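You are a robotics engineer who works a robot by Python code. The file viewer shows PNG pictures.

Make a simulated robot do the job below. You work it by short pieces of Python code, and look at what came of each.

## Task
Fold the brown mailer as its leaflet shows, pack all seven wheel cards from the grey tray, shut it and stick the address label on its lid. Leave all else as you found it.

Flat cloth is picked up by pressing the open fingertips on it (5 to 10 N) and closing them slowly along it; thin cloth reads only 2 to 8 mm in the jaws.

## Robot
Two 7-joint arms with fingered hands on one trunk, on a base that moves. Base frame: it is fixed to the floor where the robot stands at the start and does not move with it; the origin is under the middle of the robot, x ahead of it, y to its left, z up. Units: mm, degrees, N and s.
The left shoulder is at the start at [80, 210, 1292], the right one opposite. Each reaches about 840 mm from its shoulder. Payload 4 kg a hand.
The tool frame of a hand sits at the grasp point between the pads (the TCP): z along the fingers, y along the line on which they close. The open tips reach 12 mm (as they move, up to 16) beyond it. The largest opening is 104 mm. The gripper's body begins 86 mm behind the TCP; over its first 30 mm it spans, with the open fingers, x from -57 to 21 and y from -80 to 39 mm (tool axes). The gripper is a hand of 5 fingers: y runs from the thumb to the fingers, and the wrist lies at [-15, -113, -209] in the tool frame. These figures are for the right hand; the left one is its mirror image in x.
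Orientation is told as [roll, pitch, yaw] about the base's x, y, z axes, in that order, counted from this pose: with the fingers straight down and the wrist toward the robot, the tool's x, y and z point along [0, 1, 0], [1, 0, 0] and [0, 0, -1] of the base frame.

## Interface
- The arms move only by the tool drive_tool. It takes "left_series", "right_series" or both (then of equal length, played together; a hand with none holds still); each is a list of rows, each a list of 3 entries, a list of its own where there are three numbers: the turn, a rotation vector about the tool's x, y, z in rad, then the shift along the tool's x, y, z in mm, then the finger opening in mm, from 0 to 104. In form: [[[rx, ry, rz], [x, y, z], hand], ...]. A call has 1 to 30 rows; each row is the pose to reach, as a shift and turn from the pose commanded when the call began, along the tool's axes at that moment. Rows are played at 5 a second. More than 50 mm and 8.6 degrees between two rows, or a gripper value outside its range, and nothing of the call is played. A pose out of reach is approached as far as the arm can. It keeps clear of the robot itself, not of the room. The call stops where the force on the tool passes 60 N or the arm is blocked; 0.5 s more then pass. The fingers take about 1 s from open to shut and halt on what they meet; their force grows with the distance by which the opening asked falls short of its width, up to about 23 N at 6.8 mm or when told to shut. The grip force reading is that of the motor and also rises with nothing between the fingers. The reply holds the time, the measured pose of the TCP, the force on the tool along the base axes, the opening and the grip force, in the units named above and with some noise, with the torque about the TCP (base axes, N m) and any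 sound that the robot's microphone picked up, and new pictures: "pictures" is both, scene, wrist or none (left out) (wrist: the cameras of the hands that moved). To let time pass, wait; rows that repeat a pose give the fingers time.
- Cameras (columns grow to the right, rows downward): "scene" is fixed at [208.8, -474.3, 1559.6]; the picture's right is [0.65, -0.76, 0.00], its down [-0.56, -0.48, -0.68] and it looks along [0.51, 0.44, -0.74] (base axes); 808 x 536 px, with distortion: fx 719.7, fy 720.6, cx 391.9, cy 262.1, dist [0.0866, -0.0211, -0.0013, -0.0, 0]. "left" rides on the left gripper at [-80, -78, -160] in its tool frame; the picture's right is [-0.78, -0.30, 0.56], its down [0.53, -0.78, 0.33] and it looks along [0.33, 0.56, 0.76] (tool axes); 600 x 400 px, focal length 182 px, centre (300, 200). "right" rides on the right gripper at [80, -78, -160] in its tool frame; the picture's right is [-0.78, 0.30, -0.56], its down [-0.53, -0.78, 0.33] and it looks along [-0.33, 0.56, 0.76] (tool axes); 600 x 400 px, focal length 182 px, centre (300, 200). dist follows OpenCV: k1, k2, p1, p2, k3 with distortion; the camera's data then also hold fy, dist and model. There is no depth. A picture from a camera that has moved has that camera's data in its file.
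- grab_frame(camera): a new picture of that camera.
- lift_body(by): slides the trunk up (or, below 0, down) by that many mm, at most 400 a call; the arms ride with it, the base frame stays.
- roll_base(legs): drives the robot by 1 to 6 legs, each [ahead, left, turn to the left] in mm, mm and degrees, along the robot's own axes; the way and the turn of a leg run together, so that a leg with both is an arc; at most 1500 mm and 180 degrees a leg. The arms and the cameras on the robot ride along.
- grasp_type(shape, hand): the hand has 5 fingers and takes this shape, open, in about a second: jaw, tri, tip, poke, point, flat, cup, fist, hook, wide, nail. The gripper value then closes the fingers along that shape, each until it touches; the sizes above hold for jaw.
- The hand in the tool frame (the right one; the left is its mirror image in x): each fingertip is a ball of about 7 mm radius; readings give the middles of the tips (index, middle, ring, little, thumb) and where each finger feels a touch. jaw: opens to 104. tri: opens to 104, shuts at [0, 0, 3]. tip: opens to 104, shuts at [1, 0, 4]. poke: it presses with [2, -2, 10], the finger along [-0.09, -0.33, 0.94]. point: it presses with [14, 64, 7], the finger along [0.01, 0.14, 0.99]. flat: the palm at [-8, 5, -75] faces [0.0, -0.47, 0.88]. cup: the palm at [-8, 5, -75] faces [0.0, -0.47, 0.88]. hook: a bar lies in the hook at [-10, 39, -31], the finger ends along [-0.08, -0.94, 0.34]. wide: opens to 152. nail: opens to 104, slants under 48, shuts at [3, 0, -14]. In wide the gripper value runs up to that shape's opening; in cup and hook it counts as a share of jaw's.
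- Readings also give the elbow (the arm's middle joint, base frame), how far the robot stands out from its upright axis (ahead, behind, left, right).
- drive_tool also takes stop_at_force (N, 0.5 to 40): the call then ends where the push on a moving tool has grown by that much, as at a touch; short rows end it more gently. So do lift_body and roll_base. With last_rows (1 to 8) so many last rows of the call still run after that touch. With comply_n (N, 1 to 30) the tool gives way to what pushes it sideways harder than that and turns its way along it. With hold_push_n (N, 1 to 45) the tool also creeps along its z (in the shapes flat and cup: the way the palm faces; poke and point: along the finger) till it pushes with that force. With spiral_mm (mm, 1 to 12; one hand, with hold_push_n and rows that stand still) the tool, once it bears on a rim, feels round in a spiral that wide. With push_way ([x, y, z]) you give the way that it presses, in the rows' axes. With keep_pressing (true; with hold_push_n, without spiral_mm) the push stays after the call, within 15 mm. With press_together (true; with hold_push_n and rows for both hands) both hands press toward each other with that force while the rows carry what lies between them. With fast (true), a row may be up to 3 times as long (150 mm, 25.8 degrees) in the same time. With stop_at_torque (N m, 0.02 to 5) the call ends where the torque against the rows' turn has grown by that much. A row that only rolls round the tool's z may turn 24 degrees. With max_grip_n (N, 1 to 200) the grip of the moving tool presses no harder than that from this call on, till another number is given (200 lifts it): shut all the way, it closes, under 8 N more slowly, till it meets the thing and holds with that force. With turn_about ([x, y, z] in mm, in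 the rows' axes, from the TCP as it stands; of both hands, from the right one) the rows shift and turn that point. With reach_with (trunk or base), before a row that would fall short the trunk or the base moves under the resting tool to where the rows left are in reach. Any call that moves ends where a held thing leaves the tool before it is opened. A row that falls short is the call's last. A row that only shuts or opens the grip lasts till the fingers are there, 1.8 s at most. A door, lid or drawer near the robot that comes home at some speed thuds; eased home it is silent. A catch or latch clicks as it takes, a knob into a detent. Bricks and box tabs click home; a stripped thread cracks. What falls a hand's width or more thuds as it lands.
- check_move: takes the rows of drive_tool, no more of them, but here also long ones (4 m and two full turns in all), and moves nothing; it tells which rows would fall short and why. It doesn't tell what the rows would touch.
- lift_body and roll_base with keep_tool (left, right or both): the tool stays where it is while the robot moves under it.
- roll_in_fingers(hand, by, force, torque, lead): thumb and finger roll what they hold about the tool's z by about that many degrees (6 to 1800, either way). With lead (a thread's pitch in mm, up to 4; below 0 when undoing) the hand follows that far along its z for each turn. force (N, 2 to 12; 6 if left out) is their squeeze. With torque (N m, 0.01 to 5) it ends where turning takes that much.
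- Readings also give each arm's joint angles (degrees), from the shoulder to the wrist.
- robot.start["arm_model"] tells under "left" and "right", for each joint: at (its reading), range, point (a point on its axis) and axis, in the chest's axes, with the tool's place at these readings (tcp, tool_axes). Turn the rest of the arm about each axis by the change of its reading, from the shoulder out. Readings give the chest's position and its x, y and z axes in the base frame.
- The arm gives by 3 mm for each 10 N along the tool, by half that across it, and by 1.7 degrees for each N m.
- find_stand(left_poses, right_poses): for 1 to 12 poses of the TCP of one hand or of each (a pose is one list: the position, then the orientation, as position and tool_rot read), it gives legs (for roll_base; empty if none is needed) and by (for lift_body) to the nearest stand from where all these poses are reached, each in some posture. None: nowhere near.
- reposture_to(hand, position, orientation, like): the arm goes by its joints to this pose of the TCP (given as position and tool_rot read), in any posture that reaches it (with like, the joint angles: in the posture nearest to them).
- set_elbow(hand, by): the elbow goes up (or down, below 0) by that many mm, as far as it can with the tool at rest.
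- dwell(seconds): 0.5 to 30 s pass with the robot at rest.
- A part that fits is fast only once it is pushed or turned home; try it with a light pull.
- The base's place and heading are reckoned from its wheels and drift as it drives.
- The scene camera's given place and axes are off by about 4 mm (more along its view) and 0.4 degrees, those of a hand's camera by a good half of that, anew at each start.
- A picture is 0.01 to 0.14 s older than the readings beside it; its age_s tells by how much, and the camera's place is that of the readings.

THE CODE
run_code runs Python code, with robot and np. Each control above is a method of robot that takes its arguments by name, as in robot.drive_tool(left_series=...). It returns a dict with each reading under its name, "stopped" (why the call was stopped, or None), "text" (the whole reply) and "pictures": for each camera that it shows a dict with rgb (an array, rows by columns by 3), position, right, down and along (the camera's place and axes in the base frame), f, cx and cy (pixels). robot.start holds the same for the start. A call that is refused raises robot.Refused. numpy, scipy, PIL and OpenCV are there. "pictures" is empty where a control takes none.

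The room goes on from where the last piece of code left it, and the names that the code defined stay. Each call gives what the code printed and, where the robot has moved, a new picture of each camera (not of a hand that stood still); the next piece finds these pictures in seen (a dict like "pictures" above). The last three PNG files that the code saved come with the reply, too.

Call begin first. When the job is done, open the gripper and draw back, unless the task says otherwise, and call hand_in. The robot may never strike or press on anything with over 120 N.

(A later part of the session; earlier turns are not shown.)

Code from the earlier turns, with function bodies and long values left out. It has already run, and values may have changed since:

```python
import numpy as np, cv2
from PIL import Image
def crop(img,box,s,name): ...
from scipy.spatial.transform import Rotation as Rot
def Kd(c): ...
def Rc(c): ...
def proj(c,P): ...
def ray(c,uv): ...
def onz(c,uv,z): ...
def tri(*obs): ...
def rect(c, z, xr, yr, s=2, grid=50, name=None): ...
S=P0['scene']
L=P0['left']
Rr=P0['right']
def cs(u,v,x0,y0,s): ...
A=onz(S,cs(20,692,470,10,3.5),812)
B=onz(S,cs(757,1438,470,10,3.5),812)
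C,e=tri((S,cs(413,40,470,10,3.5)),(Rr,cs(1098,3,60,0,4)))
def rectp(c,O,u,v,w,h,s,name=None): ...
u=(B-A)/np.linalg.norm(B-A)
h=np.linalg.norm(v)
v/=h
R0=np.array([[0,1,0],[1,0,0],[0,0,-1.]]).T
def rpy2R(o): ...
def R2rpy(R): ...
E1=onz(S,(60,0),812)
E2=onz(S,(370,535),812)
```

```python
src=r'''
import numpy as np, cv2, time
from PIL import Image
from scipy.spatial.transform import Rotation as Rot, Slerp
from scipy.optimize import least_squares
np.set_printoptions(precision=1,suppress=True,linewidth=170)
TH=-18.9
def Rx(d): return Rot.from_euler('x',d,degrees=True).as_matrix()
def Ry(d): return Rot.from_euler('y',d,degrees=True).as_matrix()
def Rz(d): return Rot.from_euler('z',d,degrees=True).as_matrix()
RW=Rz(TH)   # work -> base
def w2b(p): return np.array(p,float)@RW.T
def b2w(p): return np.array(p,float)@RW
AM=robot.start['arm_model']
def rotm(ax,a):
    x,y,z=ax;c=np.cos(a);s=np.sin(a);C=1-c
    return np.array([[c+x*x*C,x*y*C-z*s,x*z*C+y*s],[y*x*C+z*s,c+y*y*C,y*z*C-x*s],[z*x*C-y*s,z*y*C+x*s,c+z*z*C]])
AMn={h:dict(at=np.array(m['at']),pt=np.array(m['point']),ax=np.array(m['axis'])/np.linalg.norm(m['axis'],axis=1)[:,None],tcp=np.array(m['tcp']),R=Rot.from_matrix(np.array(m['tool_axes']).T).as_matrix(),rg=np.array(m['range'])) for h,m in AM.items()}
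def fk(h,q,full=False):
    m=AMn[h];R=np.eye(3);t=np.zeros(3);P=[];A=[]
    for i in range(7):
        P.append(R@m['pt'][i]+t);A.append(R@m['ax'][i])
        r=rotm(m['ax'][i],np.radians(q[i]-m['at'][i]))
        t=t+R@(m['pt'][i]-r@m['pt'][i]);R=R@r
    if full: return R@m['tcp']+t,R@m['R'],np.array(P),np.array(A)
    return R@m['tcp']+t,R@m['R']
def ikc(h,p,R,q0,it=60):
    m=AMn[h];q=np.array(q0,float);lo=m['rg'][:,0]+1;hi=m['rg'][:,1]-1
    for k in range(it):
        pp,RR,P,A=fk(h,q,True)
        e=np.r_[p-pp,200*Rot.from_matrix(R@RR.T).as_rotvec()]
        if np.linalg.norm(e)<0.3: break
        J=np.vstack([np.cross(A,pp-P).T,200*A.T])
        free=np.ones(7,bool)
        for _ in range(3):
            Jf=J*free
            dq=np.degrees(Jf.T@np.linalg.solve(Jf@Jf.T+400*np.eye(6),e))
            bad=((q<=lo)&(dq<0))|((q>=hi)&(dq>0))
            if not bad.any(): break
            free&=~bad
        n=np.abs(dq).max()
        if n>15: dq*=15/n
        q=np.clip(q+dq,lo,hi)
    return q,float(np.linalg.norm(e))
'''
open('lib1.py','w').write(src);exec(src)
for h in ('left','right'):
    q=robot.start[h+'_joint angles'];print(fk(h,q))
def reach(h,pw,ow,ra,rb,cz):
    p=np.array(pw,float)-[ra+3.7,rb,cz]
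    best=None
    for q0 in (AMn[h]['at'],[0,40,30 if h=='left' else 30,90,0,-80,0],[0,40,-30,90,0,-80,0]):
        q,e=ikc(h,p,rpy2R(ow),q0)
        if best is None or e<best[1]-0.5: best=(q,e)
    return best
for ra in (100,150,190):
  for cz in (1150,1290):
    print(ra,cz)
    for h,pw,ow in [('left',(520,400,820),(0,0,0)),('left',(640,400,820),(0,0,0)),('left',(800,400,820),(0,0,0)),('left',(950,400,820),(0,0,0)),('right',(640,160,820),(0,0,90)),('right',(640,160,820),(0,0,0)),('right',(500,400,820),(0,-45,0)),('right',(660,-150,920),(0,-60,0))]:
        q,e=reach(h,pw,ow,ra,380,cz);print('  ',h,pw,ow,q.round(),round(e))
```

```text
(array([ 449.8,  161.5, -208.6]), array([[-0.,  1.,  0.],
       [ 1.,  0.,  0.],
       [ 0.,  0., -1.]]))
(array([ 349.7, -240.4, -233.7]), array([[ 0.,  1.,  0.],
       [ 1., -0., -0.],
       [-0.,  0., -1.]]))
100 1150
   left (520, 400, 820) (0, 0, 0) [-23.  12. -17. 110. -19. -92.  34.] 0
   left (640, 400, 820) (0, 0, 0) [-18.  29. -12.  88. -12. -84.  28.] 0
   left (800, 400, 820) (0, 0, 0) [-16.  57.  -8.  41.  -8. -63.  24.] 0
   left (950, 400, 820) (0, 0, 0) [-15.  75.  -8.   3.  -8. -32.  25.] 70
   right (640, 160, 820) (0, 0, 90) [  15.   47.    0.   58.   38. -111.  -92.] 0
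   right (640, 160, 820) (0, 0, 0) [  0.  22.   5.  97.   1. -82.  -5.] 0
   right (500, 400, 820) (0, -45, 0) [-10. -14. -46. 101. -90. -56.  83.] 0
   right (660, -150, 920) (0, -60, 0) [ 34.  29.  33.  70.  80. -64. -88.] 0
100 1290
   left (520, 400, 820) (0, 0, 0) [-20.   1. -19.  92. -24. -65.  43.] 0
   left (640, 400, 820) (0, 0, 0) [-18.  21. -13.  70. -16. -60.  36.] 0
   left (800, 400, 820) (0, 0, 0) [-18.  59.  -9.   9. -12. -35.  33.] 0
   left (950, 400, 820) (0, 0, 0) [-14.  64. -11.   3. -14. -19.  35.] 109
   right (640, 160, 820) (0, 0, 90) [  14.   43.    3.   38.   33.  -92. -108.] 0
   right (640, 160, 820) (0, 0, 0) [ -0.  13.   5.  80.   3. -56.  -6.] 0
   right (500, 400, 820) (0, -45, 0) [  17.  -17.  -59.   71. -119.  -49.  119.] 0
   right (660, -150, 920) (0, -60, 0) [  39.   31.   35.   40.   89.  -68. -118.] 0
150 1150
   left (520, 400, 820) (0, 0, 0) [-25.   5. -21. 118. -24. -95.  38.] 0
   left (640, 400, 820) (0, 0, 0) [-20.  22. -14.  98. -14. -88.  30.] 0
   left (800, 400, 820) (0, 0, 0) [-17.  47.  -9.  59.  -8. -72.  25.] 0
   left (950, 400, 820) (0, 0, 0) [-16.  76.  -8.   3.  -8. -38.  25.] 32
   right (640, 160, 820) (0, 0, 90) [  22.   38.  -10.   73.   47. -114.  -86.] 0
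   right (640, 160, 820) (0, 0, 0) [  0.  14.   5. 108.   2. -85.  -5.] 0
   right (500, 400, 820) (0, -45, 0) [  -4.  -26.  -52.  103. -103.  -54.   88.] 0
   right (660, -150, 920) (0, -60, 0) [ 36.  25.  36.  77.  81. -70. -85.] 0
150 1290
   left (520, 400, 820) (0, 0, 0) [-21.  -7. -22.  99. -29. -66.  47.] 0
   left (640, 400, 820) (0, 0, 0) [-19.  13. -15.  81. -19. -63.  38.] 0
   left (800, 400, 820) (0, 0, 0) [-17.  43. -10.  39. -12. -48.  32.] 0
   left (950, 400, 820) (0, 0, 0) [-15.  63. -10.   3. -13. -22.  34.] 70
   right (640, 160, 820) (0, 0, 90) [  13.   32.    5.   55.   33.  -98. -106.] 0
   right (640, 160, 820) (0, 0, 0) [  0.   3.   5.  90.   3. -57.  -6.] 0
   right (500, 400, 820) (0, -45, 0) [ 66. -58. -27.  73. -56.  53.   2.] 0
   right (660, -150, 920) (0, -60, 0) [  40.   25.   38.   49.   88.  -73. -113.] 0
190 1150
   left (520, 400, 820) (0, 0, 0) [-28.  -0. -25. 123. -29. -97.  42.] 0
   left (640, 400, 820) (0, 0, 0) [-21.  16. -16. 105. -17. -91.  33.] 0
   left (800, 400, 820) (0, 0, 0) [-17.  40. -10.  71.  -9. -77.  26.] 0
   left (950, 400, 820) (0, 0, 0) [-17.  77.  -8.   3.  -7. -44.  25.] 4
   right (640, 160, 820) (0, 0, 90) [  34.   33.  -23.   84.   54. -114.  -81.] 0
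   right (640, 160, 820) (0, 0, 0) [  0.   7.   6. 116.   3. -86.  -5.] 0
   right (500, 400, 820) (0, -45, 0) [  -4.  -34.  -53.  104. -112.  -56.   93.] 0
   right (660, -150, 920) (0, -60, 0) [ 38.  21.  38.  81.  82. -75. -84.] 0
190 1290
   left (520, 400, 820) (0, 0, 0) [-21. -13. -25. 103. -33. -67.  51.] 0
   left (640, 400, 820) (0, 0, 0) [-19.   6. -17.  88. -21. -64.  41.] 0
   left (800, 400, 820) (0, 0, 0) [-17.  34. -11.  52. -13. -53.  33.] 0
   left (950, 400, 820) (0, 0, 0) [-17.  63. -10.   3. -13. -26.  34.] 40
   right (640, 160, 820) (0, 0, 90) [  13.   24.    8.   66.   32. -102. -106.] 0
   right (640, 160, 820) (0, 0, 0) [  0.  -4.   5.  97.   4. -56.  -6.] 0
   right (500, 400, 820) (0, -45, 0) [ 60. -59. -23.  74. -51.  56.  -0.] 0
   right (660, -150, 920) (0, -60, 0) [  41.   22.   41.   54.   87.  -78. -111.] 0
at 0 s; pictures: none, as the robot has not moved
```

```python
r=robot.roll_base(legs=[[0,0,-18.9],[100,440,0],[70,0,0]])
print(r['text'])
```

```text
time: 5.0
left_position: [782.4, 375.6, 1081.8]
left_tool_rot: [0.0, 0.0, -18.5]
left_contact_force: [-0.8, 1.0, 0.7]
left_wrist_torque: [-0.03, -0.03, -0.02]
left_gripper_width: 104.1
left_finger_force: 0.1
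left_shape: jaw
left_fingertips: [[-5.9, 57.2, 2.6], [10.7, 59.1, 3.5], [28.5, 59.5, 0.1], [42.8, 57.4, -18.7], [-0.2, -59.1, 1.8]]
left_joint angles: [-3.9, 29.5, -4.1, 121.2, -3.1, -113.8, 5.9]
left_elbow: [565.0, 492.6, 1020.1]
right_position: [560.2, 25.8, 1055.9]
right_tool_rot: [0.0, 0.1, -18.6]
right_contact_force: [-0.5, -0.8, 0.6]
right_wrist_torque: [0.02, 0.01, -0.01]
right_gripper_width: 103.7
right_finger_force: 0.1
right_shape: jaw
right_fingertips: [[6.2, 57.6, 2.5], [-11.3, 58.8, 4.1], [-28.0, 58.3, 0.3], [-42.5, 57.5, -19.0], [-0.4, -59.4, 1.8]]
right_joint angles: [6.1, 11.2, 10.5, 140.3, 9.0, -115.4, -10.5]
right_elbow: [347.1, 129.4, 995.4]
trunk travel left (down, up): [-667.0, 173.0]
robot x, y, heading: [301.8, 368.8, -18.3]
stands out: [530.0, 270.0, 279.0, 303.0]
chest position: [303.7, 364.9, 1291.9]
chest axes: [[0.9485, -0.3169, -0.0026], [0.3169, 0.9485, 0.0002], [0.0025, -0.001, 1.0]]
at 5 s; pictures: scene, right, left
```

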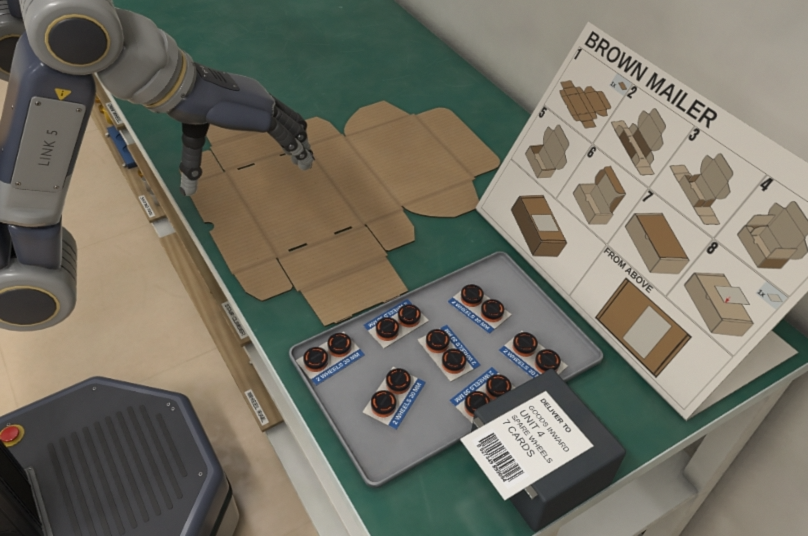

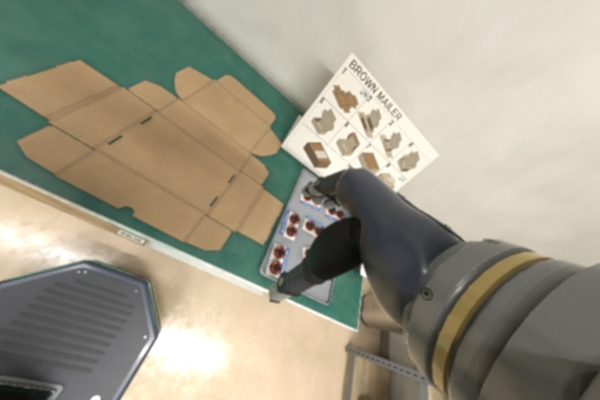

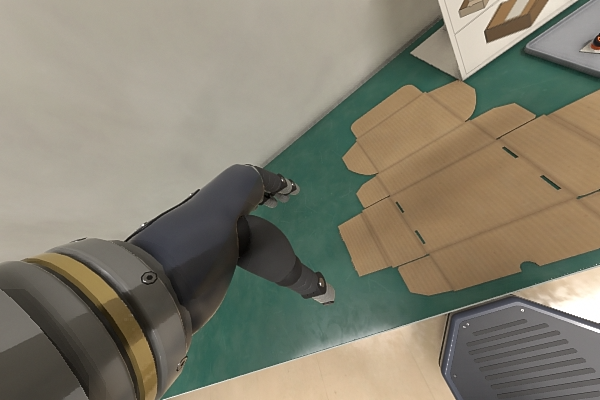

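```python
src=r'''
RD=None;CMD={};OPEN={'left':104.,'right':104.};LOG=[]
def upd(r):
    global RD
    RD=r;return r
def cur(h):
    return b2w(RD[h+'_position']),RW.T@rpy2R(RD[h+'_tool_rot'])
def force(h): return b2w(RD[h+'_contact_force'])
def tips(h):
    p,R=cur(h);return p+np.array(RD[h+'_fingertips'])@R.T
def asR(o):
    o=np.array(o,float)
    return o if o.shape==(3,3) else rpy2R(o)
def st(h=None,t=False):
    for k in ([h] if h else ['left','right']):
        p,R=cur(k)
        print(k[0].upper(),'p',p,'o',R2rpy(R),'F',force(k),'w',RD[k+'_gripper_width'],'g',RD[k+'_finger_force'],RD[k+'_shape'],'q',np.round(RD[k+'_joint angles']).astype(int),{a[len(k)+1:]:b for a,b in RD.items() if a.startswith(k) and 'touch' in a})
        if t: print('   tips',tips(k).round(1).tolist())
KNOWN=('time','left_','right_','trunk travel','robot x','stands out','chest')
def extra(r):
    ls=[l for l in r['text'].split('\n') if l.strip() and not l.startswith(KNOWN)]
    if r['stopped'] or ls: print('  >>',r['stopped'],'|',' / '.join(ls))
def base(h,track):
    if track and CMD.get(h) is not None: return CMD[h]
    return cur(h)
def go(left=None,right=None,step=25,ang=6,track=False,pad=0,quiet=False,**kw):
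    """left/right: list of waypoints (p,o,w); None entries keep. Both lists of equal length."""
    W={h:(w if isinstance(w,list) else [w]) for h,w in (('left',left),('right',right)) if w is not None}
    n=max(len(w) for w in W.values())
    for h in W: W[h]=W[h]+[(None,None,None)]*(n-len(W[h]))
    tr={h:(track is True or track==h) for h in W}
    B={h:base(h,tr[h]) for h in W}
    last={h:(B[h][0],B[h][1],OPEN[h]) for h in W};rows={h:[] for h in W}
    for i in range(n):
        T={};m=1
        for h in W:
            wp=tuple(W[h][i])+(None,)*3
            p=last[h][0] if wp[0] is None else np.array(wp[0],float)
            R=last[h][1] if wp[1] is None else asR(wp[1])
            w=last[h][2] if wp[2] is None else float(wp[2])
            T[h]=(p,R,w)
            a=np.degrees(Rot.from_matrix(last[h][1].T@R).magnitude())
            m=max(m,int(np.ceil(np.linalg.norm(p-last[h][0])/step-1e-6)),int(np.ceil(a/ang-1e-6)))
        for h in W:
            p0,Ra,w0=last[h];p,R,w=T[h];rv=Rot.from_matrix(Ra.T@R).as_rotvec()
            for k in range(1,m+1):
                f=k/m;rows[h].append((p0+(p-p0)*f,Ra@Rot.from_rotvec(rv*f).as_matrix(),w0+(w-w0)*f))
            last[h]=T[h]
    for h in W: rows[h]+=[rows[h][-1]]*pad
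    N=len(rows[list(W)[0]]);r=None
    for s in range(0,N,30):
        a={}
        for h in W:
            p0,Ra=B[h]
            a[h+'_series']=[[Rot.from_matrix(Ra.T@R).as_rotvec().tolist(),(Ra.T@(p-p0)).tolist(),float(w)] for p,R,w in rows[h][s:s+30]]
        r=upd(robot.drive_tool(**a,**kw));extra(r)
        for h in W:
            e=rows[h][s:s+30][-1];B[h]=(e[0],e[1]);CMD[h]=B[h];OPEN[h]=e[2]
            if r['stopped'] or 'hold_push_n' in kw or 'comply_n' in kw: CMD[h]=None
        if r['stopped']: break
        if any(np.linalg.norm(cur(h)[0]-B[h][0])>15 for h in W) and s+30<N:
            print('  !! fell short');break
    if not quiet:
        for h in W: st(h)
    return r
def mv(h,p=None,o=None,w=None,**kw): return go(**{h:[(p,o,w)]},**kw)
def path(h,wps,**kw): return go(**{h:list(wps)},**kw)
def rel(h,d,w=None,track=False,**kw):
    p,R=base(h,track);return mv(h,p+np.array(d,float),None,w,track=track,**kw)
def shape(h,s):
    r=upd(robot.grasp_type(shape=s,hand=h));extra(r);OPEN[h]=152. if s=='wide' else 104.;return r
def dwell(s=0.6):
    r=upd(robot.dwell(seconds=s));extra(r);return r
def wcam(c):
    d=dict(c)
    for k in ('position','right','down','along'): d[k]=b2w(c[k])
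    return d
def grab_raw(n):
    r=robot.grab_frame(camera=n);return wcam(r['pictures'][n])
def plan(h,wps,q=None,step=25,verbose=True):
    """own IK along waypoints; prints joints"""
    q=np.array(RD[h+'_joint angles'] if q is None else q,float)
    cp=b2w(RD['chest position']);cR=RW.T@np.array(RD['chest axes']).T
    p0,Ra=cur(h);ok=True
    for wp in wps:
        p=p0 if wp[0] is None else np.array(wp[0],float);R=Ra if wp[1] is None else asR(wp[1])
        rv=Rot.from_matrix(Ra.T@R).as_rotvec();m=max(1,int(np.linalg.norm(p-p0)/step)+1,int(np.degrees(np.linalg.norm(rv))/6)+1);em=0
        for k in range(1,m+1):
            q,e=ikc(h,cR.T@(p0+(p-p0)*k/m-cp),cR.T@Ra@Rot.from_rotvec(rv*k/m).as_matrix(),q);em=max(em,e)
        P=fk(h,q,True)[2]@cR.T+cp
        if verbose: print('  plan',p.round(),'q',q.round(),'err',round(em,1),round(e,1),'elbow',P[3].round(),'wrist',P[5].round())
        p0,Ra=p,R;ok&=em<3
    return ok
def chk(h,wps):
    p0,Ra=cur(h)
    rows=[[Rot.from_matrix(Ra.T@asR(w[1])).as_rotvec().tolist(),(Ra.T@(np.array(w[0],float)-p0)).tolist(),OPEN[h]] for w in wps]
    r=robot.check_move(**{h+'_series':rows});print(r['text'][:900]);return r
'''
open('lib2.py','w').write(src);exec(src)
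upd(r);st()
g=robot.grab_frame(camera='left');print(g.keys(),g['text'])
chk('left',[((560,560,980),(0,0,0))])
print(b2w(RD['chest position']))
```

```text
L p [ 618.6  608.8 1081.8] o [0.  0.  0.4] F [-1.1  0.7  0.7] w 104.1 g 0.1 jaw q [  -4   30   -4  121   -3 -114    6] {}
R p [ 521.6  205.9 1055.9] o [0.  0.1 0.3] F [-0.2 -0.9  0.6] w 103.7 g 0.1 jaw q [   6   11   10  140    9 -115  -10] {}
dict_keys(['stopped', 'text', 'taken', 'pictures']) taken
every row is in reach
left fingertips at the last pose, as now bent (base frame): [[762.0, 324.0, 977.0], [769.0, 340.0, 976.0], [775.0, 356.0, 980.0], [777.0, 371.0, 999.0], [654.0, 368.0, 978.0]]
[ 169.1  443.6 1291.9]
at 5 s; pictures: scene
```

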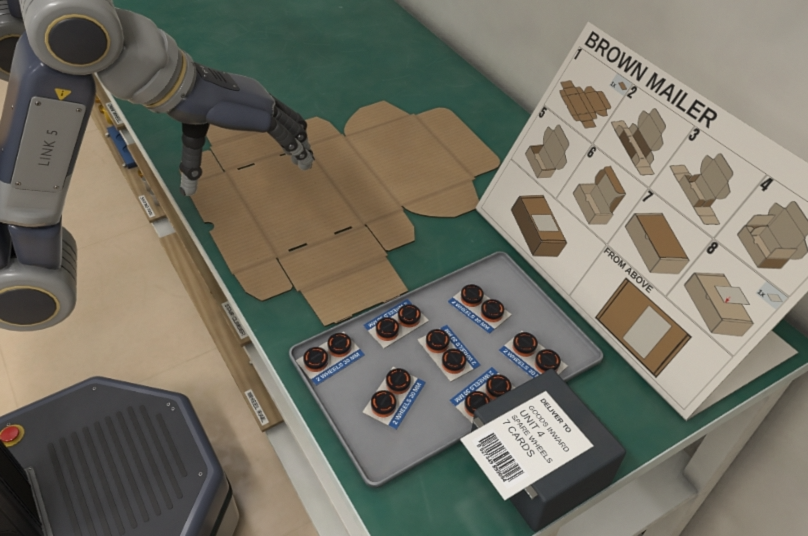

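```python
tp=(560,20,1130);to=(0,-25,-20)
print(plan('right',[(tp,to)]))
mv('right',tp,to)
def hcrop(c,h,half=90,s=3,off=(0,0,-45)):
    p,R=cur(h);u,v=proj(c,p+R@np.array(off))[0].round().astype(int)
    im=cv2.copyMakeBorder(c['rgb'],300,300,300,300,cv2.BORDER_CONSTANT)
    return cv2.resize(im[v+300-half:v+300+half,u+300-half:u+300+half],None,fx=s,fy=s,interpolation=cv2.INTER_CUBIC)
def bright(im,g=0.6): return (255*(im/255.)**g).astype(np.uint8)
ims=[]
for s,w in [('nail',104),('nail',40),('nail',0),('poke',None),('point',None),('flat',None)]:
    if RD['right_shape']!=s: shape('right',s)
    if w is not None: mv('right',w=w,pad=4,quiet=True)
    print(s,w,RD['right_gripper_width'],RD['right_fingertips'])
    c=grab_raw('scene');ims.append(bright(hcrop(c,'right',100,2.5)))
Image.fromarray(np.vstack([np.hstack(ims[:3]),np.hstack(ims[3:])])).save('a.png')
```

```text
plan [ 560.   20. 1130.] q [ 26.  21.  29. 132.  23. -96. -23.] err 0.0 0.0 elbow [ 334.  204. 1005.] wrist [ 375.   71. 1272.]
True
  >> None | right joints allow a turn about the tool's z of: [250.0, -220.0]
R p [ 557.8   20.  1131. ] o [  0.  -24.9 -19.8] F [0.5 0.2 0.6] w 103.7 g 0.1 jaw q [ 27  21  29 132  24 -97 -24] {}
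  >> None | right joints allow a turn about the tool's z of: [250.0, -220.0]
nail 104 97.5 [[-0.8, 58.3, 1.5], [-7.9, -4.0, -47.4], [-24.8, -6.8, -56.5], [-37.6, -8.1, -60.9], [-0.2, -59.0, 2.1]]
  >> None | right joints allow a turn about the tool's z of: [250.0, -220.0]
nail 40 40.3 [[1.2, 26.6, -14.1], [-7.9, -4.0, -47.4], [-25.0, -6.5, -55.4], [-35.7, -7.9, -61.2], [0.7, -28.2, -14.7]]
  >> None | right joints allow a turn about the tool's z of: [250.0, -220.0]
nail 0 0.5 [[4.8, 2.8, -13.5], [-7.8, -3.9, -52.7], [-24.5, -7.8, -60.6], [-36.5, -7.3, -67.3], [2.0, -7.2, -15.7]]
poke None 0.5 [[0.5, 5.4, 5.0], [-8.8, -2.8, -40.6], [-24.9, -7.4, -52.0], [-37.6, -7.7, -57.4], [10.8, 2.2, -39.0]]
point None 0.5 [[14.1, 65.4, -1.3], [-8.7, -8.2, -54.5], [-24.3, -11.1, -58.4], [-36.9, -11.2, -61.1], [19.0, 32.4, -26.0]]
flat None 95.8 [[11.9, 94.4, -22.1], [-10.7, 100.6, -13.5], [-31.9, 95.3, -20.3], [-54.9, 66.1, -26.9], [42.8, 56.1, -47.3]]
at 19 s; pictures: scene, right, a.png
```

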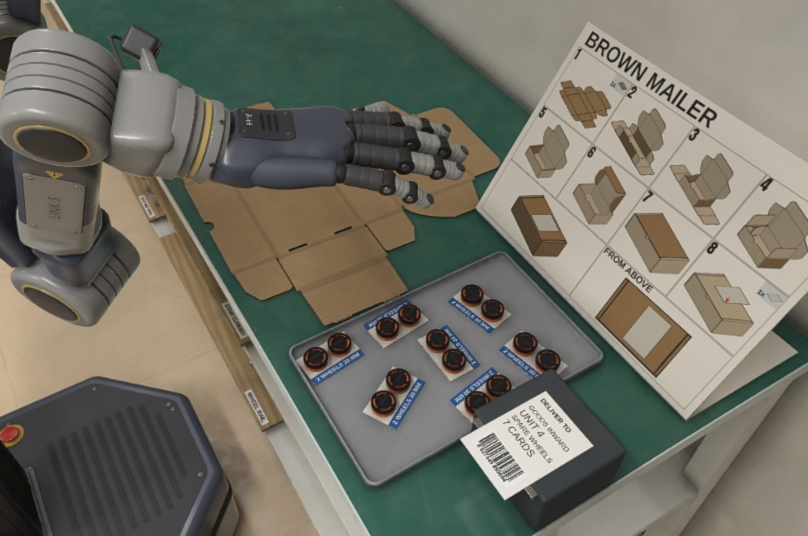

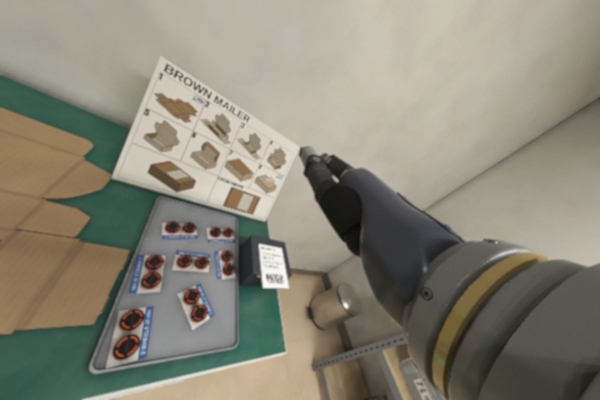

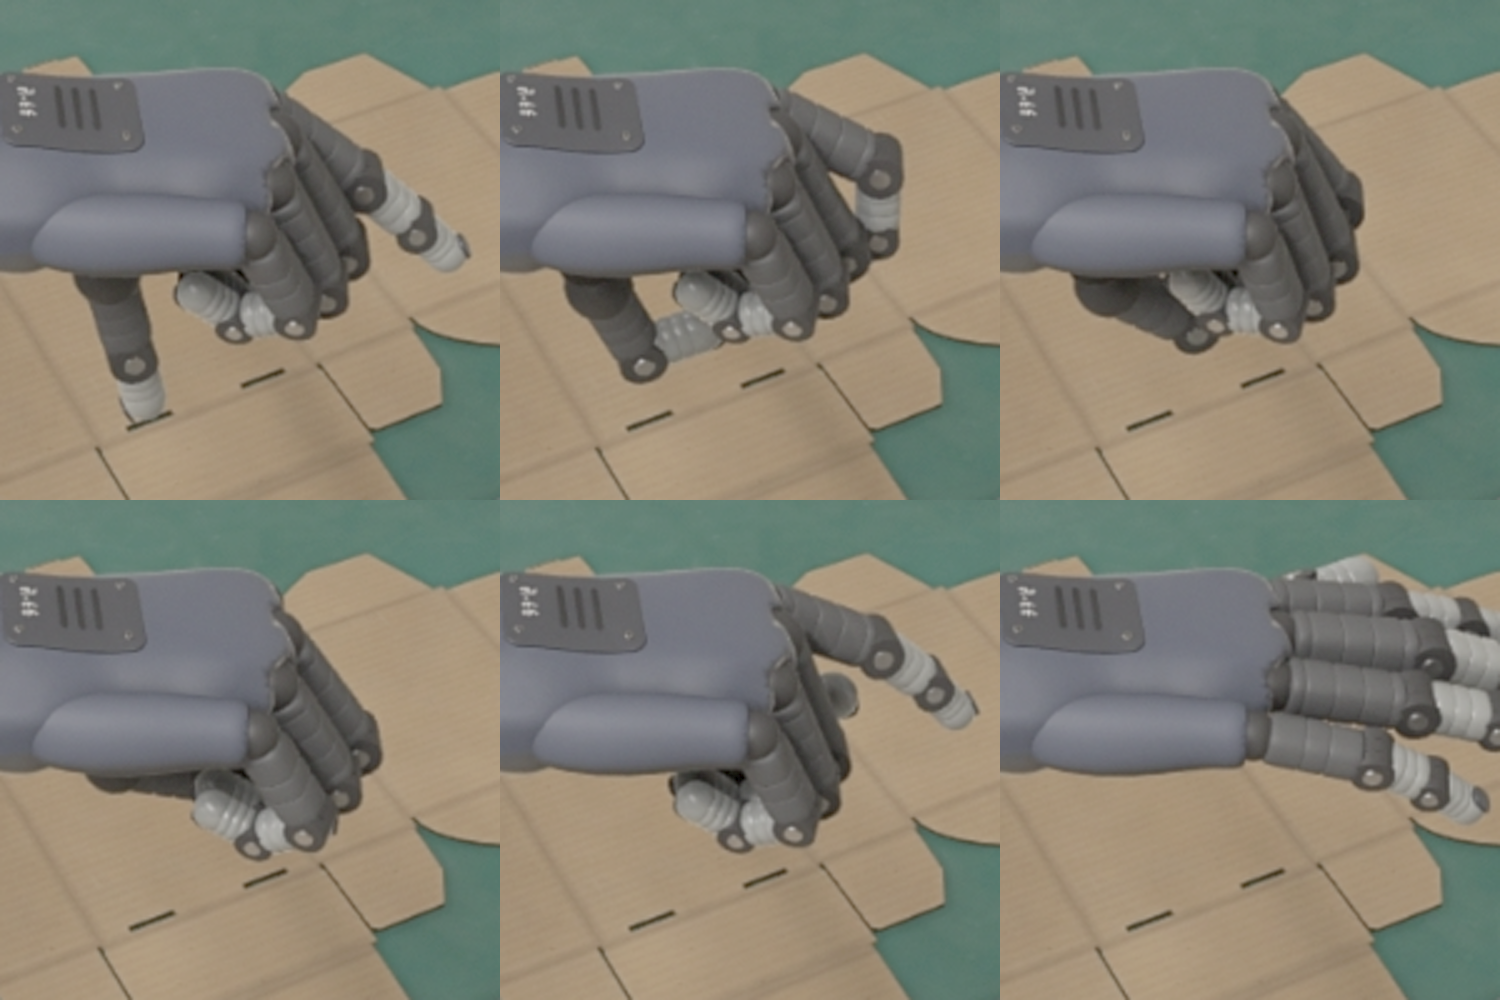

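```python
KNOWN=KNOWN+('right joints','left joints')
SC0=wcam(S)
def side_R(p,pitch,sg=1):
    x=np.array(p,float)-SC0['position'];x/=np.linalg.norm(x);x*=sg
    y=np.array([1.,0,0]);y-=x*(x@y);y/=np.linalg.norm(y)
    return np.array([x,y,np.cross(x,y)]).T@Rx(pitch)
tp=(560,-60,1200)
for pt in (-60,-40,-20,0):
    print(pt,R2rpy(side_R(tp,pt)),proj(SC0,tp));plan('right',[(tp,side_R(tp,pt))])
```

```text
-60 [-83.6 -46.5  48.2] [[415.  208.1]]
  plan [ 560.  -60. 1200.] q [  34.    3.   37.  114.   97.  -55. -119.] err 0.2 0.1 elbow [254. 244. 991.] wrist [ 336.   -1. 1144.]
-40 [-65.  -40.9  21.5] [[415.  208.1]]
  plan [ 560.  -60. 1200.] q [ 31.   3.  30. 128.  52. -46. -82.] err 0.3 0.3 elbow [252. 243. 991.] wrist [ 351.   55. 1203.]
-20 [-52.5 -30.4   0.4] [[415.  208.1]]
  plan [ 560.  -60. 1200.] q [ 26.  16.  19. 133.   5. -66. -52.] err 0.1 0.1 elbow [308. 212. 998.] wrist [ 391.   96. 1263.]
0 [-45.8 -17.2 -16.1] [[415.  208.1]]
  plan [ 560.  -60. 1200.] q [ 26.  33.   5. 126. -24. -91. -41.] err 0.0 0.0 elbow [ 381.  173. 1029.] wrist [ 450.  117. 1316.]
at 19 s; pictures: none, as the robot has not moved
```

```python
mv('right',tp,side_R(tp,-20))
def toolview(c,h,x=0,yr=(-110,110),zr=(-130,30),s=2.3):
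    p,R=cur(h)
    Y,Z=np.meshgrid(np.arange(yr[0],yr[1],1/s),np.arange(zr[0],zr[1],1/s))
    P=p+np.stack([np.full(Y.size,x),Y.ravel(),Z.ravel()],1)@R.T
    uv=proj(c,P).reshape(Y.shape+(2,)).astype(np.float32)
    im=bright(cv2.remap(c['rgb'],uv[...,0],uv[...,1],cv2.INTER_CUBIC))
    for y in range(-100,101,20):
        for z in range(-120,21,20):
            cv2.circle(im,(int((y-yr[0])*s),int((z-zr[0])*s)),2 if (y,z)==(0,0) else 1,(255,255,0),-1)
    for t in RD[h+'_fingertips']:
        cv2.circle(im,(int((t[1]-yr[0])*s),int((t[2]-zr[0])*s)),2,(255,0,0),-1)
    return im
ims=[]
for s,w in [('nail',46),('nail',25),('nail',0),('poke',None),('point',None),('jaw',104),('jaw',0),('tip',30),('hook',60)]:
    if RD['right_shape']!=s: shape('right',s)
    if w is not None: mv('right',w=w,pad=4,quiet=True)
    dwell(0.5)
    print(s,w,RD['right_gripper_width'],RD['right_fingertips'])
    c=grab_raw('scene');ims.append(toolview(c,'right'))
Image.fromarray(np.vstack([np.hstack(ims[:3]),np.hstack(ims[3:6]),np.hstack(ims[6:])])).save('a.png')
```

```text
R p [ 559.6  -59.3 1199.9] o [-52.4 -30.6   0.1] F [ 0.3 -0.8  0.1] w 95.8 g 0.0 flat q [ 27  16  19 134   5 -66 -51] {}
nail 46 45.0 [[1.0, 30.4, -13.5], [-9.1, -4.0, -47.1], [-24.9, -6.6, -54.3], [-36.7, -8.5, -62.7], [1.7, -30.2, -14.3]]
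nail 25 24.5 [[2.0, 18.8, -13.1], [-9.1, -4.0, -47.1], [-24.9, -6.6, -54.3], [-36.7, -8.5, -62.7], [1.6, -21.3, -14.9]]
nail 0 0.0 [[3.9, 3.0, -14.2], [-8.6, -3.4, -58.5], [-24.2, -7.0, -65.5], [-36.9, -5.8, -69.6], [0.7, -5.7, -14.5]]
poke None 0.0 [[2.8, 0.1, 4.0], [-8.3, -2.9, -45.6], [-24.6, -6.8, -54.9], [-36.3, -9.5, -61.6], [6.9, -2.4, -41.3]]
point None 96.0 [[13.7, 63.2, 0.5], [-10.7, -7.2, -56.1], [-24.5, -8.8, -62.8], [-37.0, -10.0, -64.9], [17.5, 31.4, -26.9]]
jaw 104 96.5 [[6.4, 56.7, 3.2], [-11.6, 58.5, 4.1], [-28.5, 60.1, 0.2], [-42.9, 53.8, -16.8], [-0.7, -58.2, 1.0]]
jaw 0 6.3 [[6.2, 30.0, 4.2], [-10.9, 2.3, 3.7], [-28.5, 3.8, -0.3], [-43.3, 5.9, -11.8], [1.1, -4.0, 3.2]]
tip 30 27.5 [[-0.2, 21.7, 3.9], [-9.3, -3.7, -46.1], [-25.1, -7.0, -54.2], [-35.5, -7.6, -61.9], [0.2, -22.8, 3.3]]
hook 60 23.3 [[8.0, 13.6, -30.9], [-9.9, 14.7, -24.7], [-27.0, 11.8, -29.4], [-45.9, 6.3, -42.2], [48.5, 49.2, -42.2]]
at 52 s; pictures: scene, right, a.png
```

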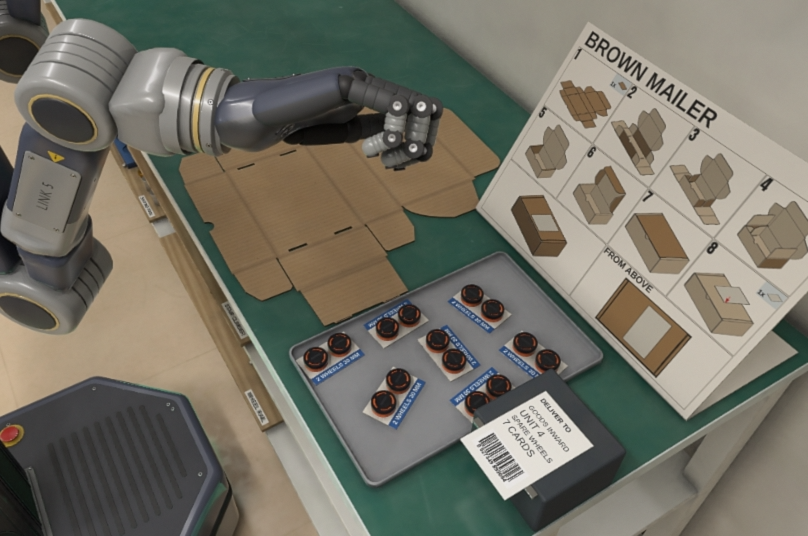

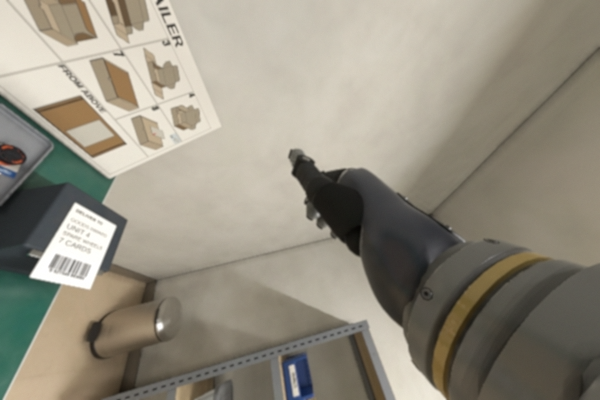

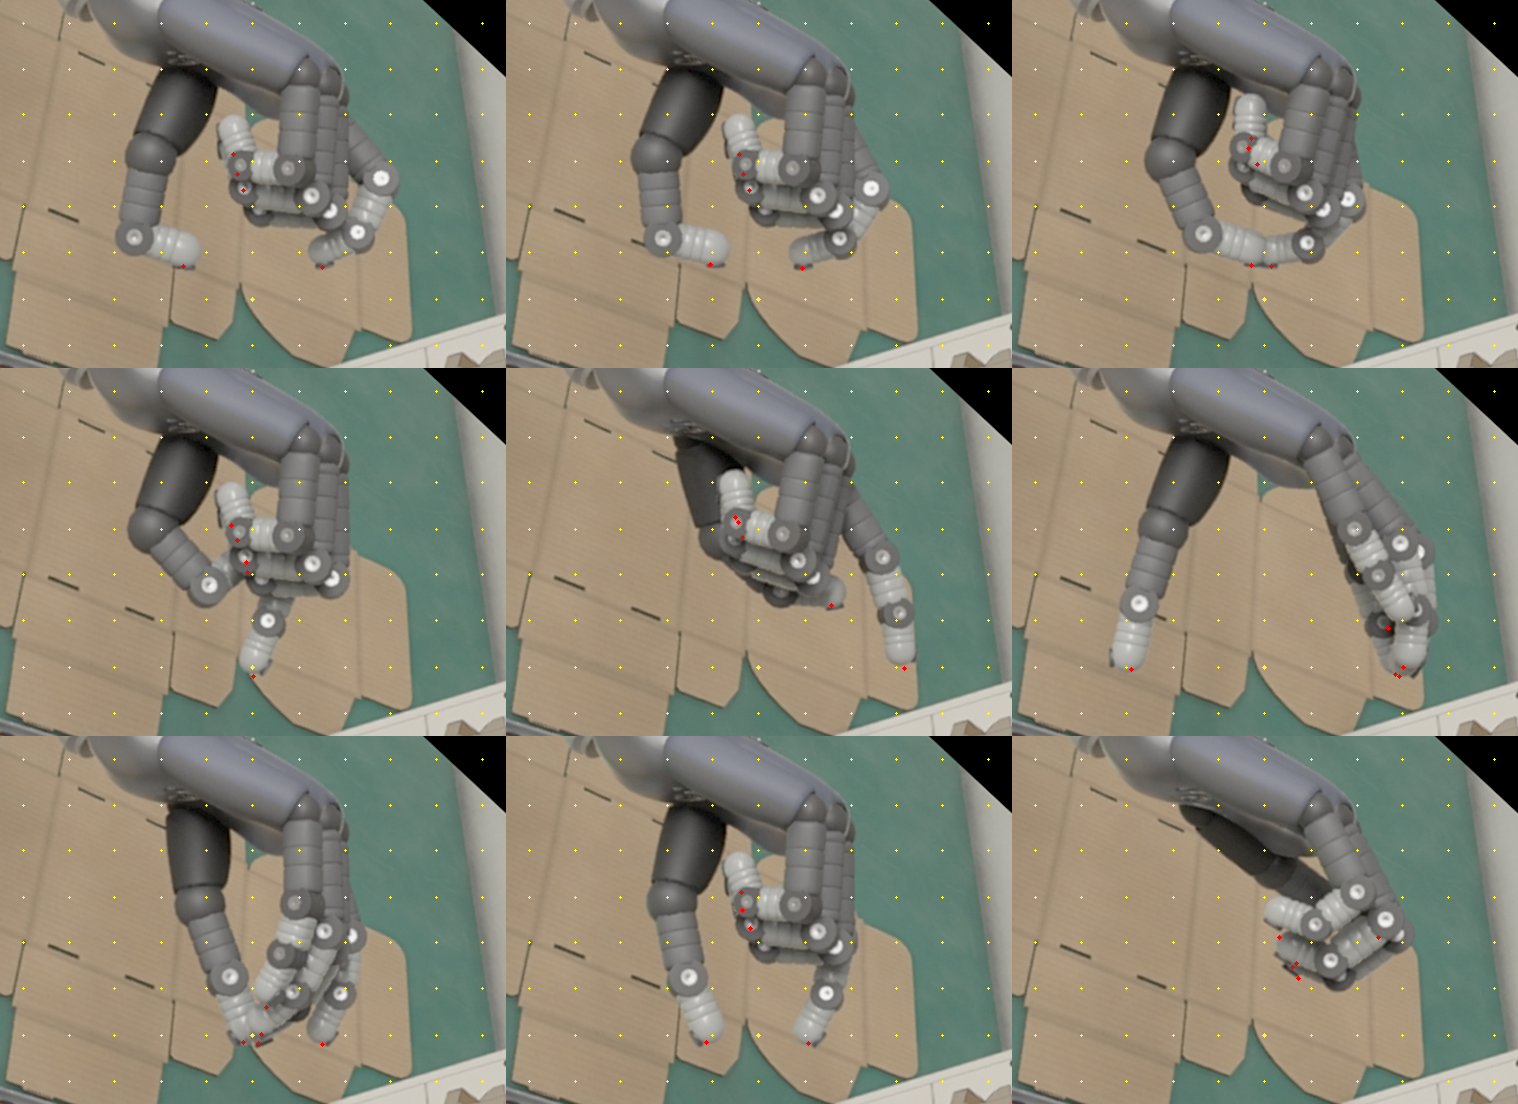

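```python
mv('right',(560,120,1040),(0,0,0),quiet=True);shape('right','tip');shape('left','tip')
VIEWS=[]
def snap(h):
    dwell(0.5);c=grab_raw(h);c['hand']=h;c['tool']=cur(h);return c
for pl,ol,pr,orr in [((640,600,980),(0,0,0),(640,200,980),(0,0,0)),((700,540,960),(0,15,25),(700,240,960),(0,15,-25)),((760,620,980),(0,10,-20),(760,180,980),(0,10,20)),((620,560,1020),(15,10,20),(620,230,1020),(-15,10,-20)),((600,620,930),(0,0,0),(600,170,950),(0,0,0))]:
    go(left=(pl,ol),right=(pr,orr),pad=1)
    VIEWS+=[snap('left'),snap('right')]
ims=[rect(c,812,(460,1000),(100,700),0.7) for c in VIEWS]
Image.fromarray(np.vstack([np.hstack(ims[0::2]),np.hstack(ims[1::2])])).save('a.png')
```

```text
L p [639.2 599.6 980.7] o [-0.1  0.4 -0.1] F [ 0.6 -0.5 -0.7] w 97.4 g 0.1 tip q [ -4  14  -5 112  -4 -90   7] {}
R p [639.7 199.8 978.8] o [-0.2  0.1 -0.3] F [-0.5  0.2  0.7] w 96.0 g 0.1 tip q [  2  14   9 113   4 -90 -10] {}
L p [700.4 541.5 960.7] o [-0.2 14.8 25.2] F [-0.8  0.8  0.2] w 97.4 g 0.1 tip q [ -15   36   -4   82  -13 -101   40] {}
R p [700.6 239.  962. ] o [ -0.2  14.8 -24.7] F [ 0.9  0.1 -0.1] w 96.0 g 0.0 tip q [ -6  32   6  88 -13 -99  21] {}
L p [759.  619.3 979. ] o [  0.3  10.2 -20. ] F [ 0.5 -1.  -0.1] w 97.4 g 0.1 tip q [  2  42  -4  74  11 -90 -17] {}
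R p [761.  180.6 980.5] o [ 0.6  9.9 19.8] F [ 0.1  0.3 -0.7] w 96.0 g 0.1 tip q [  9  44   6  72  11 -92 -31] {}
L p [ 618.5  559.6 1018.7] o [14.7 10.  19.9] F [-1.  -0.  -0.5] w 97.4 g 0.1 tip q [ -34   32    8  100  -36 -115   18] {}
R p [ 620.3  229.3 1019.4] o [-15.1   9.8 -19.8] F [-1.   0.9  0.8] w 96.0 g 0.1 tip q [  -7   27   -4  108  -25 -114   10] {}
L p [601.6 620.9 931.7] o [0.3 0.1 0.3] F [-0.2  0.9  0.4] w 97.4 g 0.0 tip q [-24   1  19 116  -4 -79   4] {}
R p [597.7 169.6 950.3] o [-0.1  0.3  0.1] F [ 1.5 -0.7  0.1] w 96.0 g 0.1 tip q [ 10   4  10 116  11 -85 -17] {}
at 73 s; pictures: scene, right, left
```

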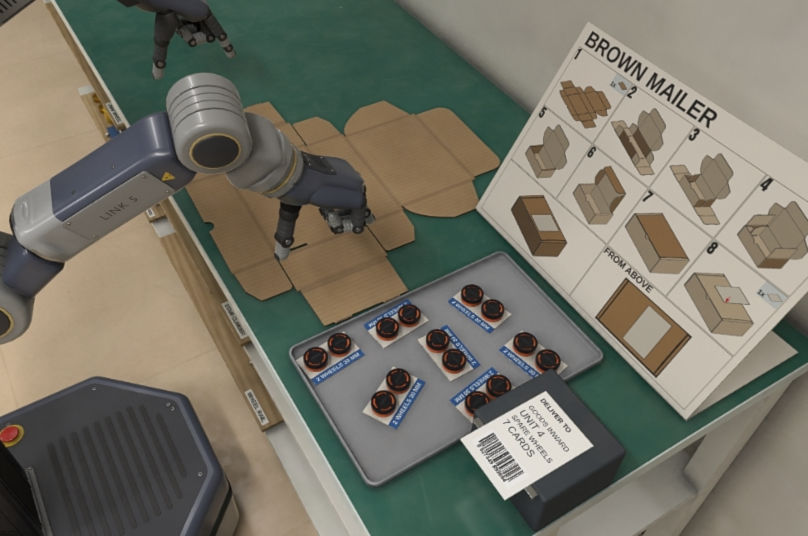

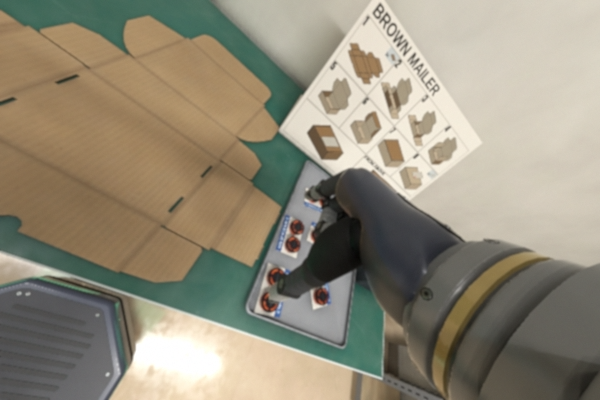

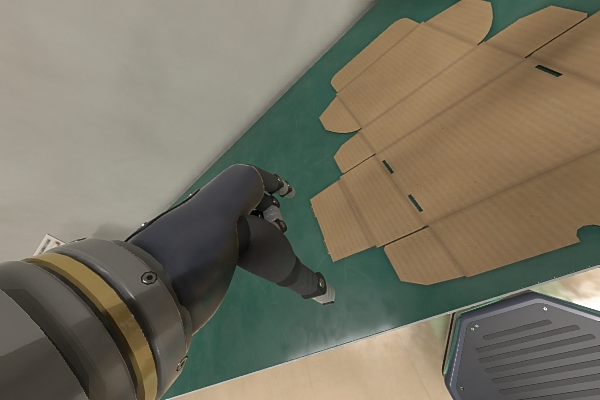

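View /workdir/runs/start0/a.png

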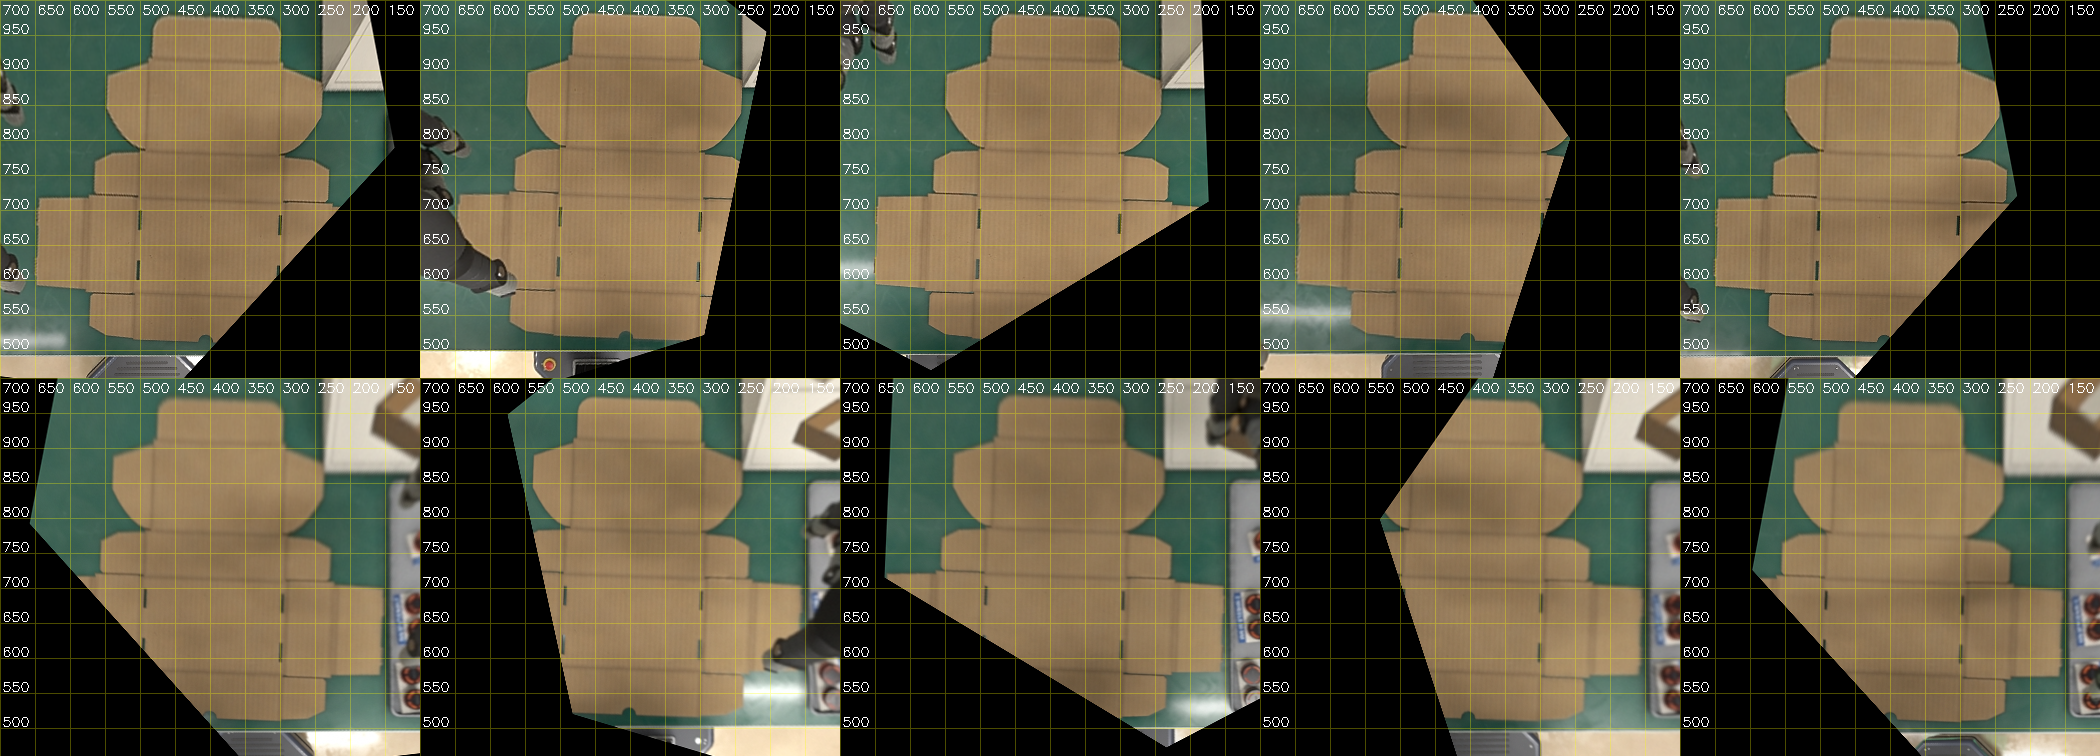

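```python
shape('left','poke')
mv('left',(620,720,850),(0,0,0))
def touch(h,d,f=3,step=3,**kw):
    r=rel(h,d,step=step,stop_at_force=f,quiet=True,**kw);dwell(0.5);st(h);print('   tip0',tips(h)[0],RD[h+'_fingertips'][0]);return r
r=touch('left',(0,0,-50))
print(r['text'])
```

```text
L p [620.2 720.1 848.6] o [ 0.  -0.1 -0.3] F [-0.5  0.3 -0.5] w 0.0 g 0.1 poke q [-12   0  29  99  12 -64 -19] {}
  >> stopped in row 15 (left hand): the force on the tool changed by as much as was asked; the commanded pose now lies on the row's line, as far along as the tool got | stopped in row 15 (left hand): the force on the tool changed by as much as was asked; the commanded pose now lies on the row's line, as far along as the tool got
L p [621.2 719.4 810.8] o [ 0.  -0.1 -0.3] F [0.6 0.3 0.8] w 0.0 g 0.1 poke q [-12  -1  28  92  13 -56 -20] {'touch': [[-4.1, 3.3, 11.2], None, None, None, None]}
   tip0 [620.8 717.9 807.1] [-1.5, -0.4, 3.7]
time: 82.1
left_position: [820.8, 479.4, 810.8]
left_tool_rot: [0.0, -0.1, -19.2]
left_contact_force: [0.2, 0.5, 0.5]
left_wrist_torque: [-0.01, -0.02, 0.02]
left_gripper_width: 0.0
left_finger_force: 0.0
left_shape: poke
left_fingertips: [[-1.5, -0.4, 3.7], [8.2, -4.0, -47.5], [24.5, -7.4, -54.5], [36.9, -8.8, -62.1], [-6.0, -3.3, -41.1]]
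left_touch: [[-4.8, 3.2, 10.8], -, -, -, -]
left_joint angles: [-12.4, -1.1, 28.5, 92.5, 12.7, -56.1, -20.4]
left_elbow: [420.4, 543.3, 991.0]
right_position: [620.5, -32.9, 950.1]
right_tool_rot: [-0.1, 0.3, -18.8]
right_contact_force: [-0.8, 0.5, 0.3]
right_wrist_torque: [0.03, -0.01, -0.01]
right_gripper_width: 96.0
right_finger_force: 0.0
right_shape: tip
right_fingertips: [[-0.3, 56.5, 3.1], [-9.4, -4.0, -47.4], [-24.8, -6.8, -54.9], [-36.3, -9.6, -61.0], [0.1, -59.0, 1.5]]
right_joint angles: [9.5, 3.8, 9.8, 116.4, 10.7, -85.0, -16.8]
right_elbow: [310.2, 143.8, 992.5]
left joints allow a turn about the tool's z of: [160.0, -190.0]
trunk travel left (down, up): [-667.0, 173.0]
robot x, y, heading: [301.5, 368.9, -18.3]
stands out: [501.0, 270.0, 334.0, 339.0]
chest position: [302.6, 365.0, 1292.4]
chest axes: [[0.9484, -0.3169, -0.0016], [0.3169, 0.9484, 0.0001], [0.0015, -0.0006, 1.0]]
stopped in row 15 (left hand): the force on the tool changed by as much as was asked; the commanded pose now lies on the row's line, as far along as the tool got
at 83 s; pictures: scene, left
```

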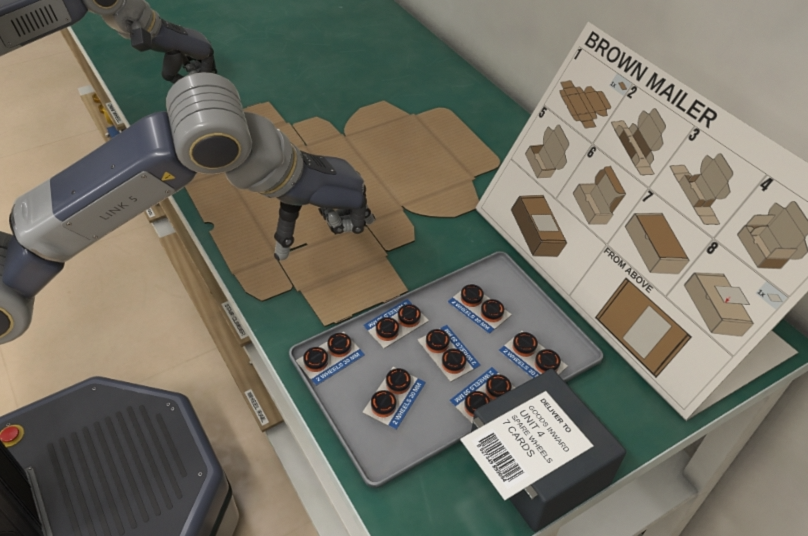

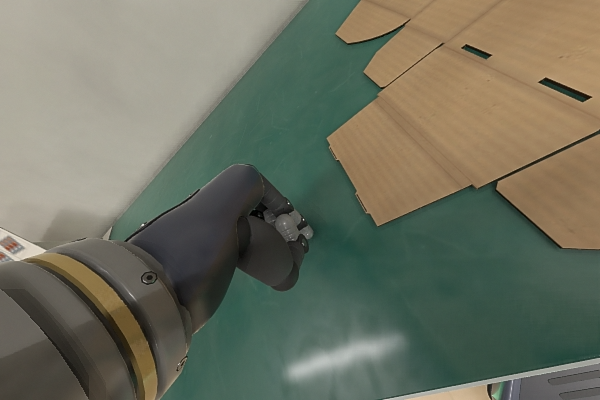

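```python
def extra(r):
    ls=[l[:110] for l in r['text'].split('\n') if l.strip() and not l.startswith(KNOWN)]
    if ls: print('  >>',' / '.join(ls))
VIEWS.append(snap('left'))
path('left',[((620,720,850),None),((640,440,850),None),((640,440,824),None)])
r=touch('left',(0,0,-20),step=2)
rel('left',(0,0,40),quiet=True)
VIEWS.append(snap('left'))
mv('left',(640,560,880),(0,0,20));VIEWS.append(snap('left'))
crop(VIEWS[-3]['rgb'],(310,0,600,260),4,'a.png')
rect(SC0,803,(470,1010),(130,700),2,name='b.png');
```

```text
L p [639.1 439.  826. ] o [ 0.1 -0.1 -0.3] F [-0.7 -0.   0.6] w 0.0 g 0.0 poke q [-37  13   2  81 -23 -64  39] {}
  >> stopped in row 8 (left hand): the force on the tool changed by as much as was asked; the commanded pose now li
L p [640.2 440.1 814.3] o [ 0.1 -0.1 -0.3] F [-0.8 -0.6  1.9] w 0.0 g 0.0 poke q [-37  12   2  79 -23 -62  40] {'touch': [[-5.4, 3.5, 10.2], None, None, None, None]}
   tip0 [641.1 437.8 810.6] [-2.3, 0.9, 3.7]
L p [639.  559.6 879.8] o [-0.6  0.2 19.7] F [-0.5  0.6 -0.1] w 0.0 g 0.1 poke q [-30   8   8  98 -24 -76  41] {}
at 95 s; pictures: scene, left, a.png, b.png
```

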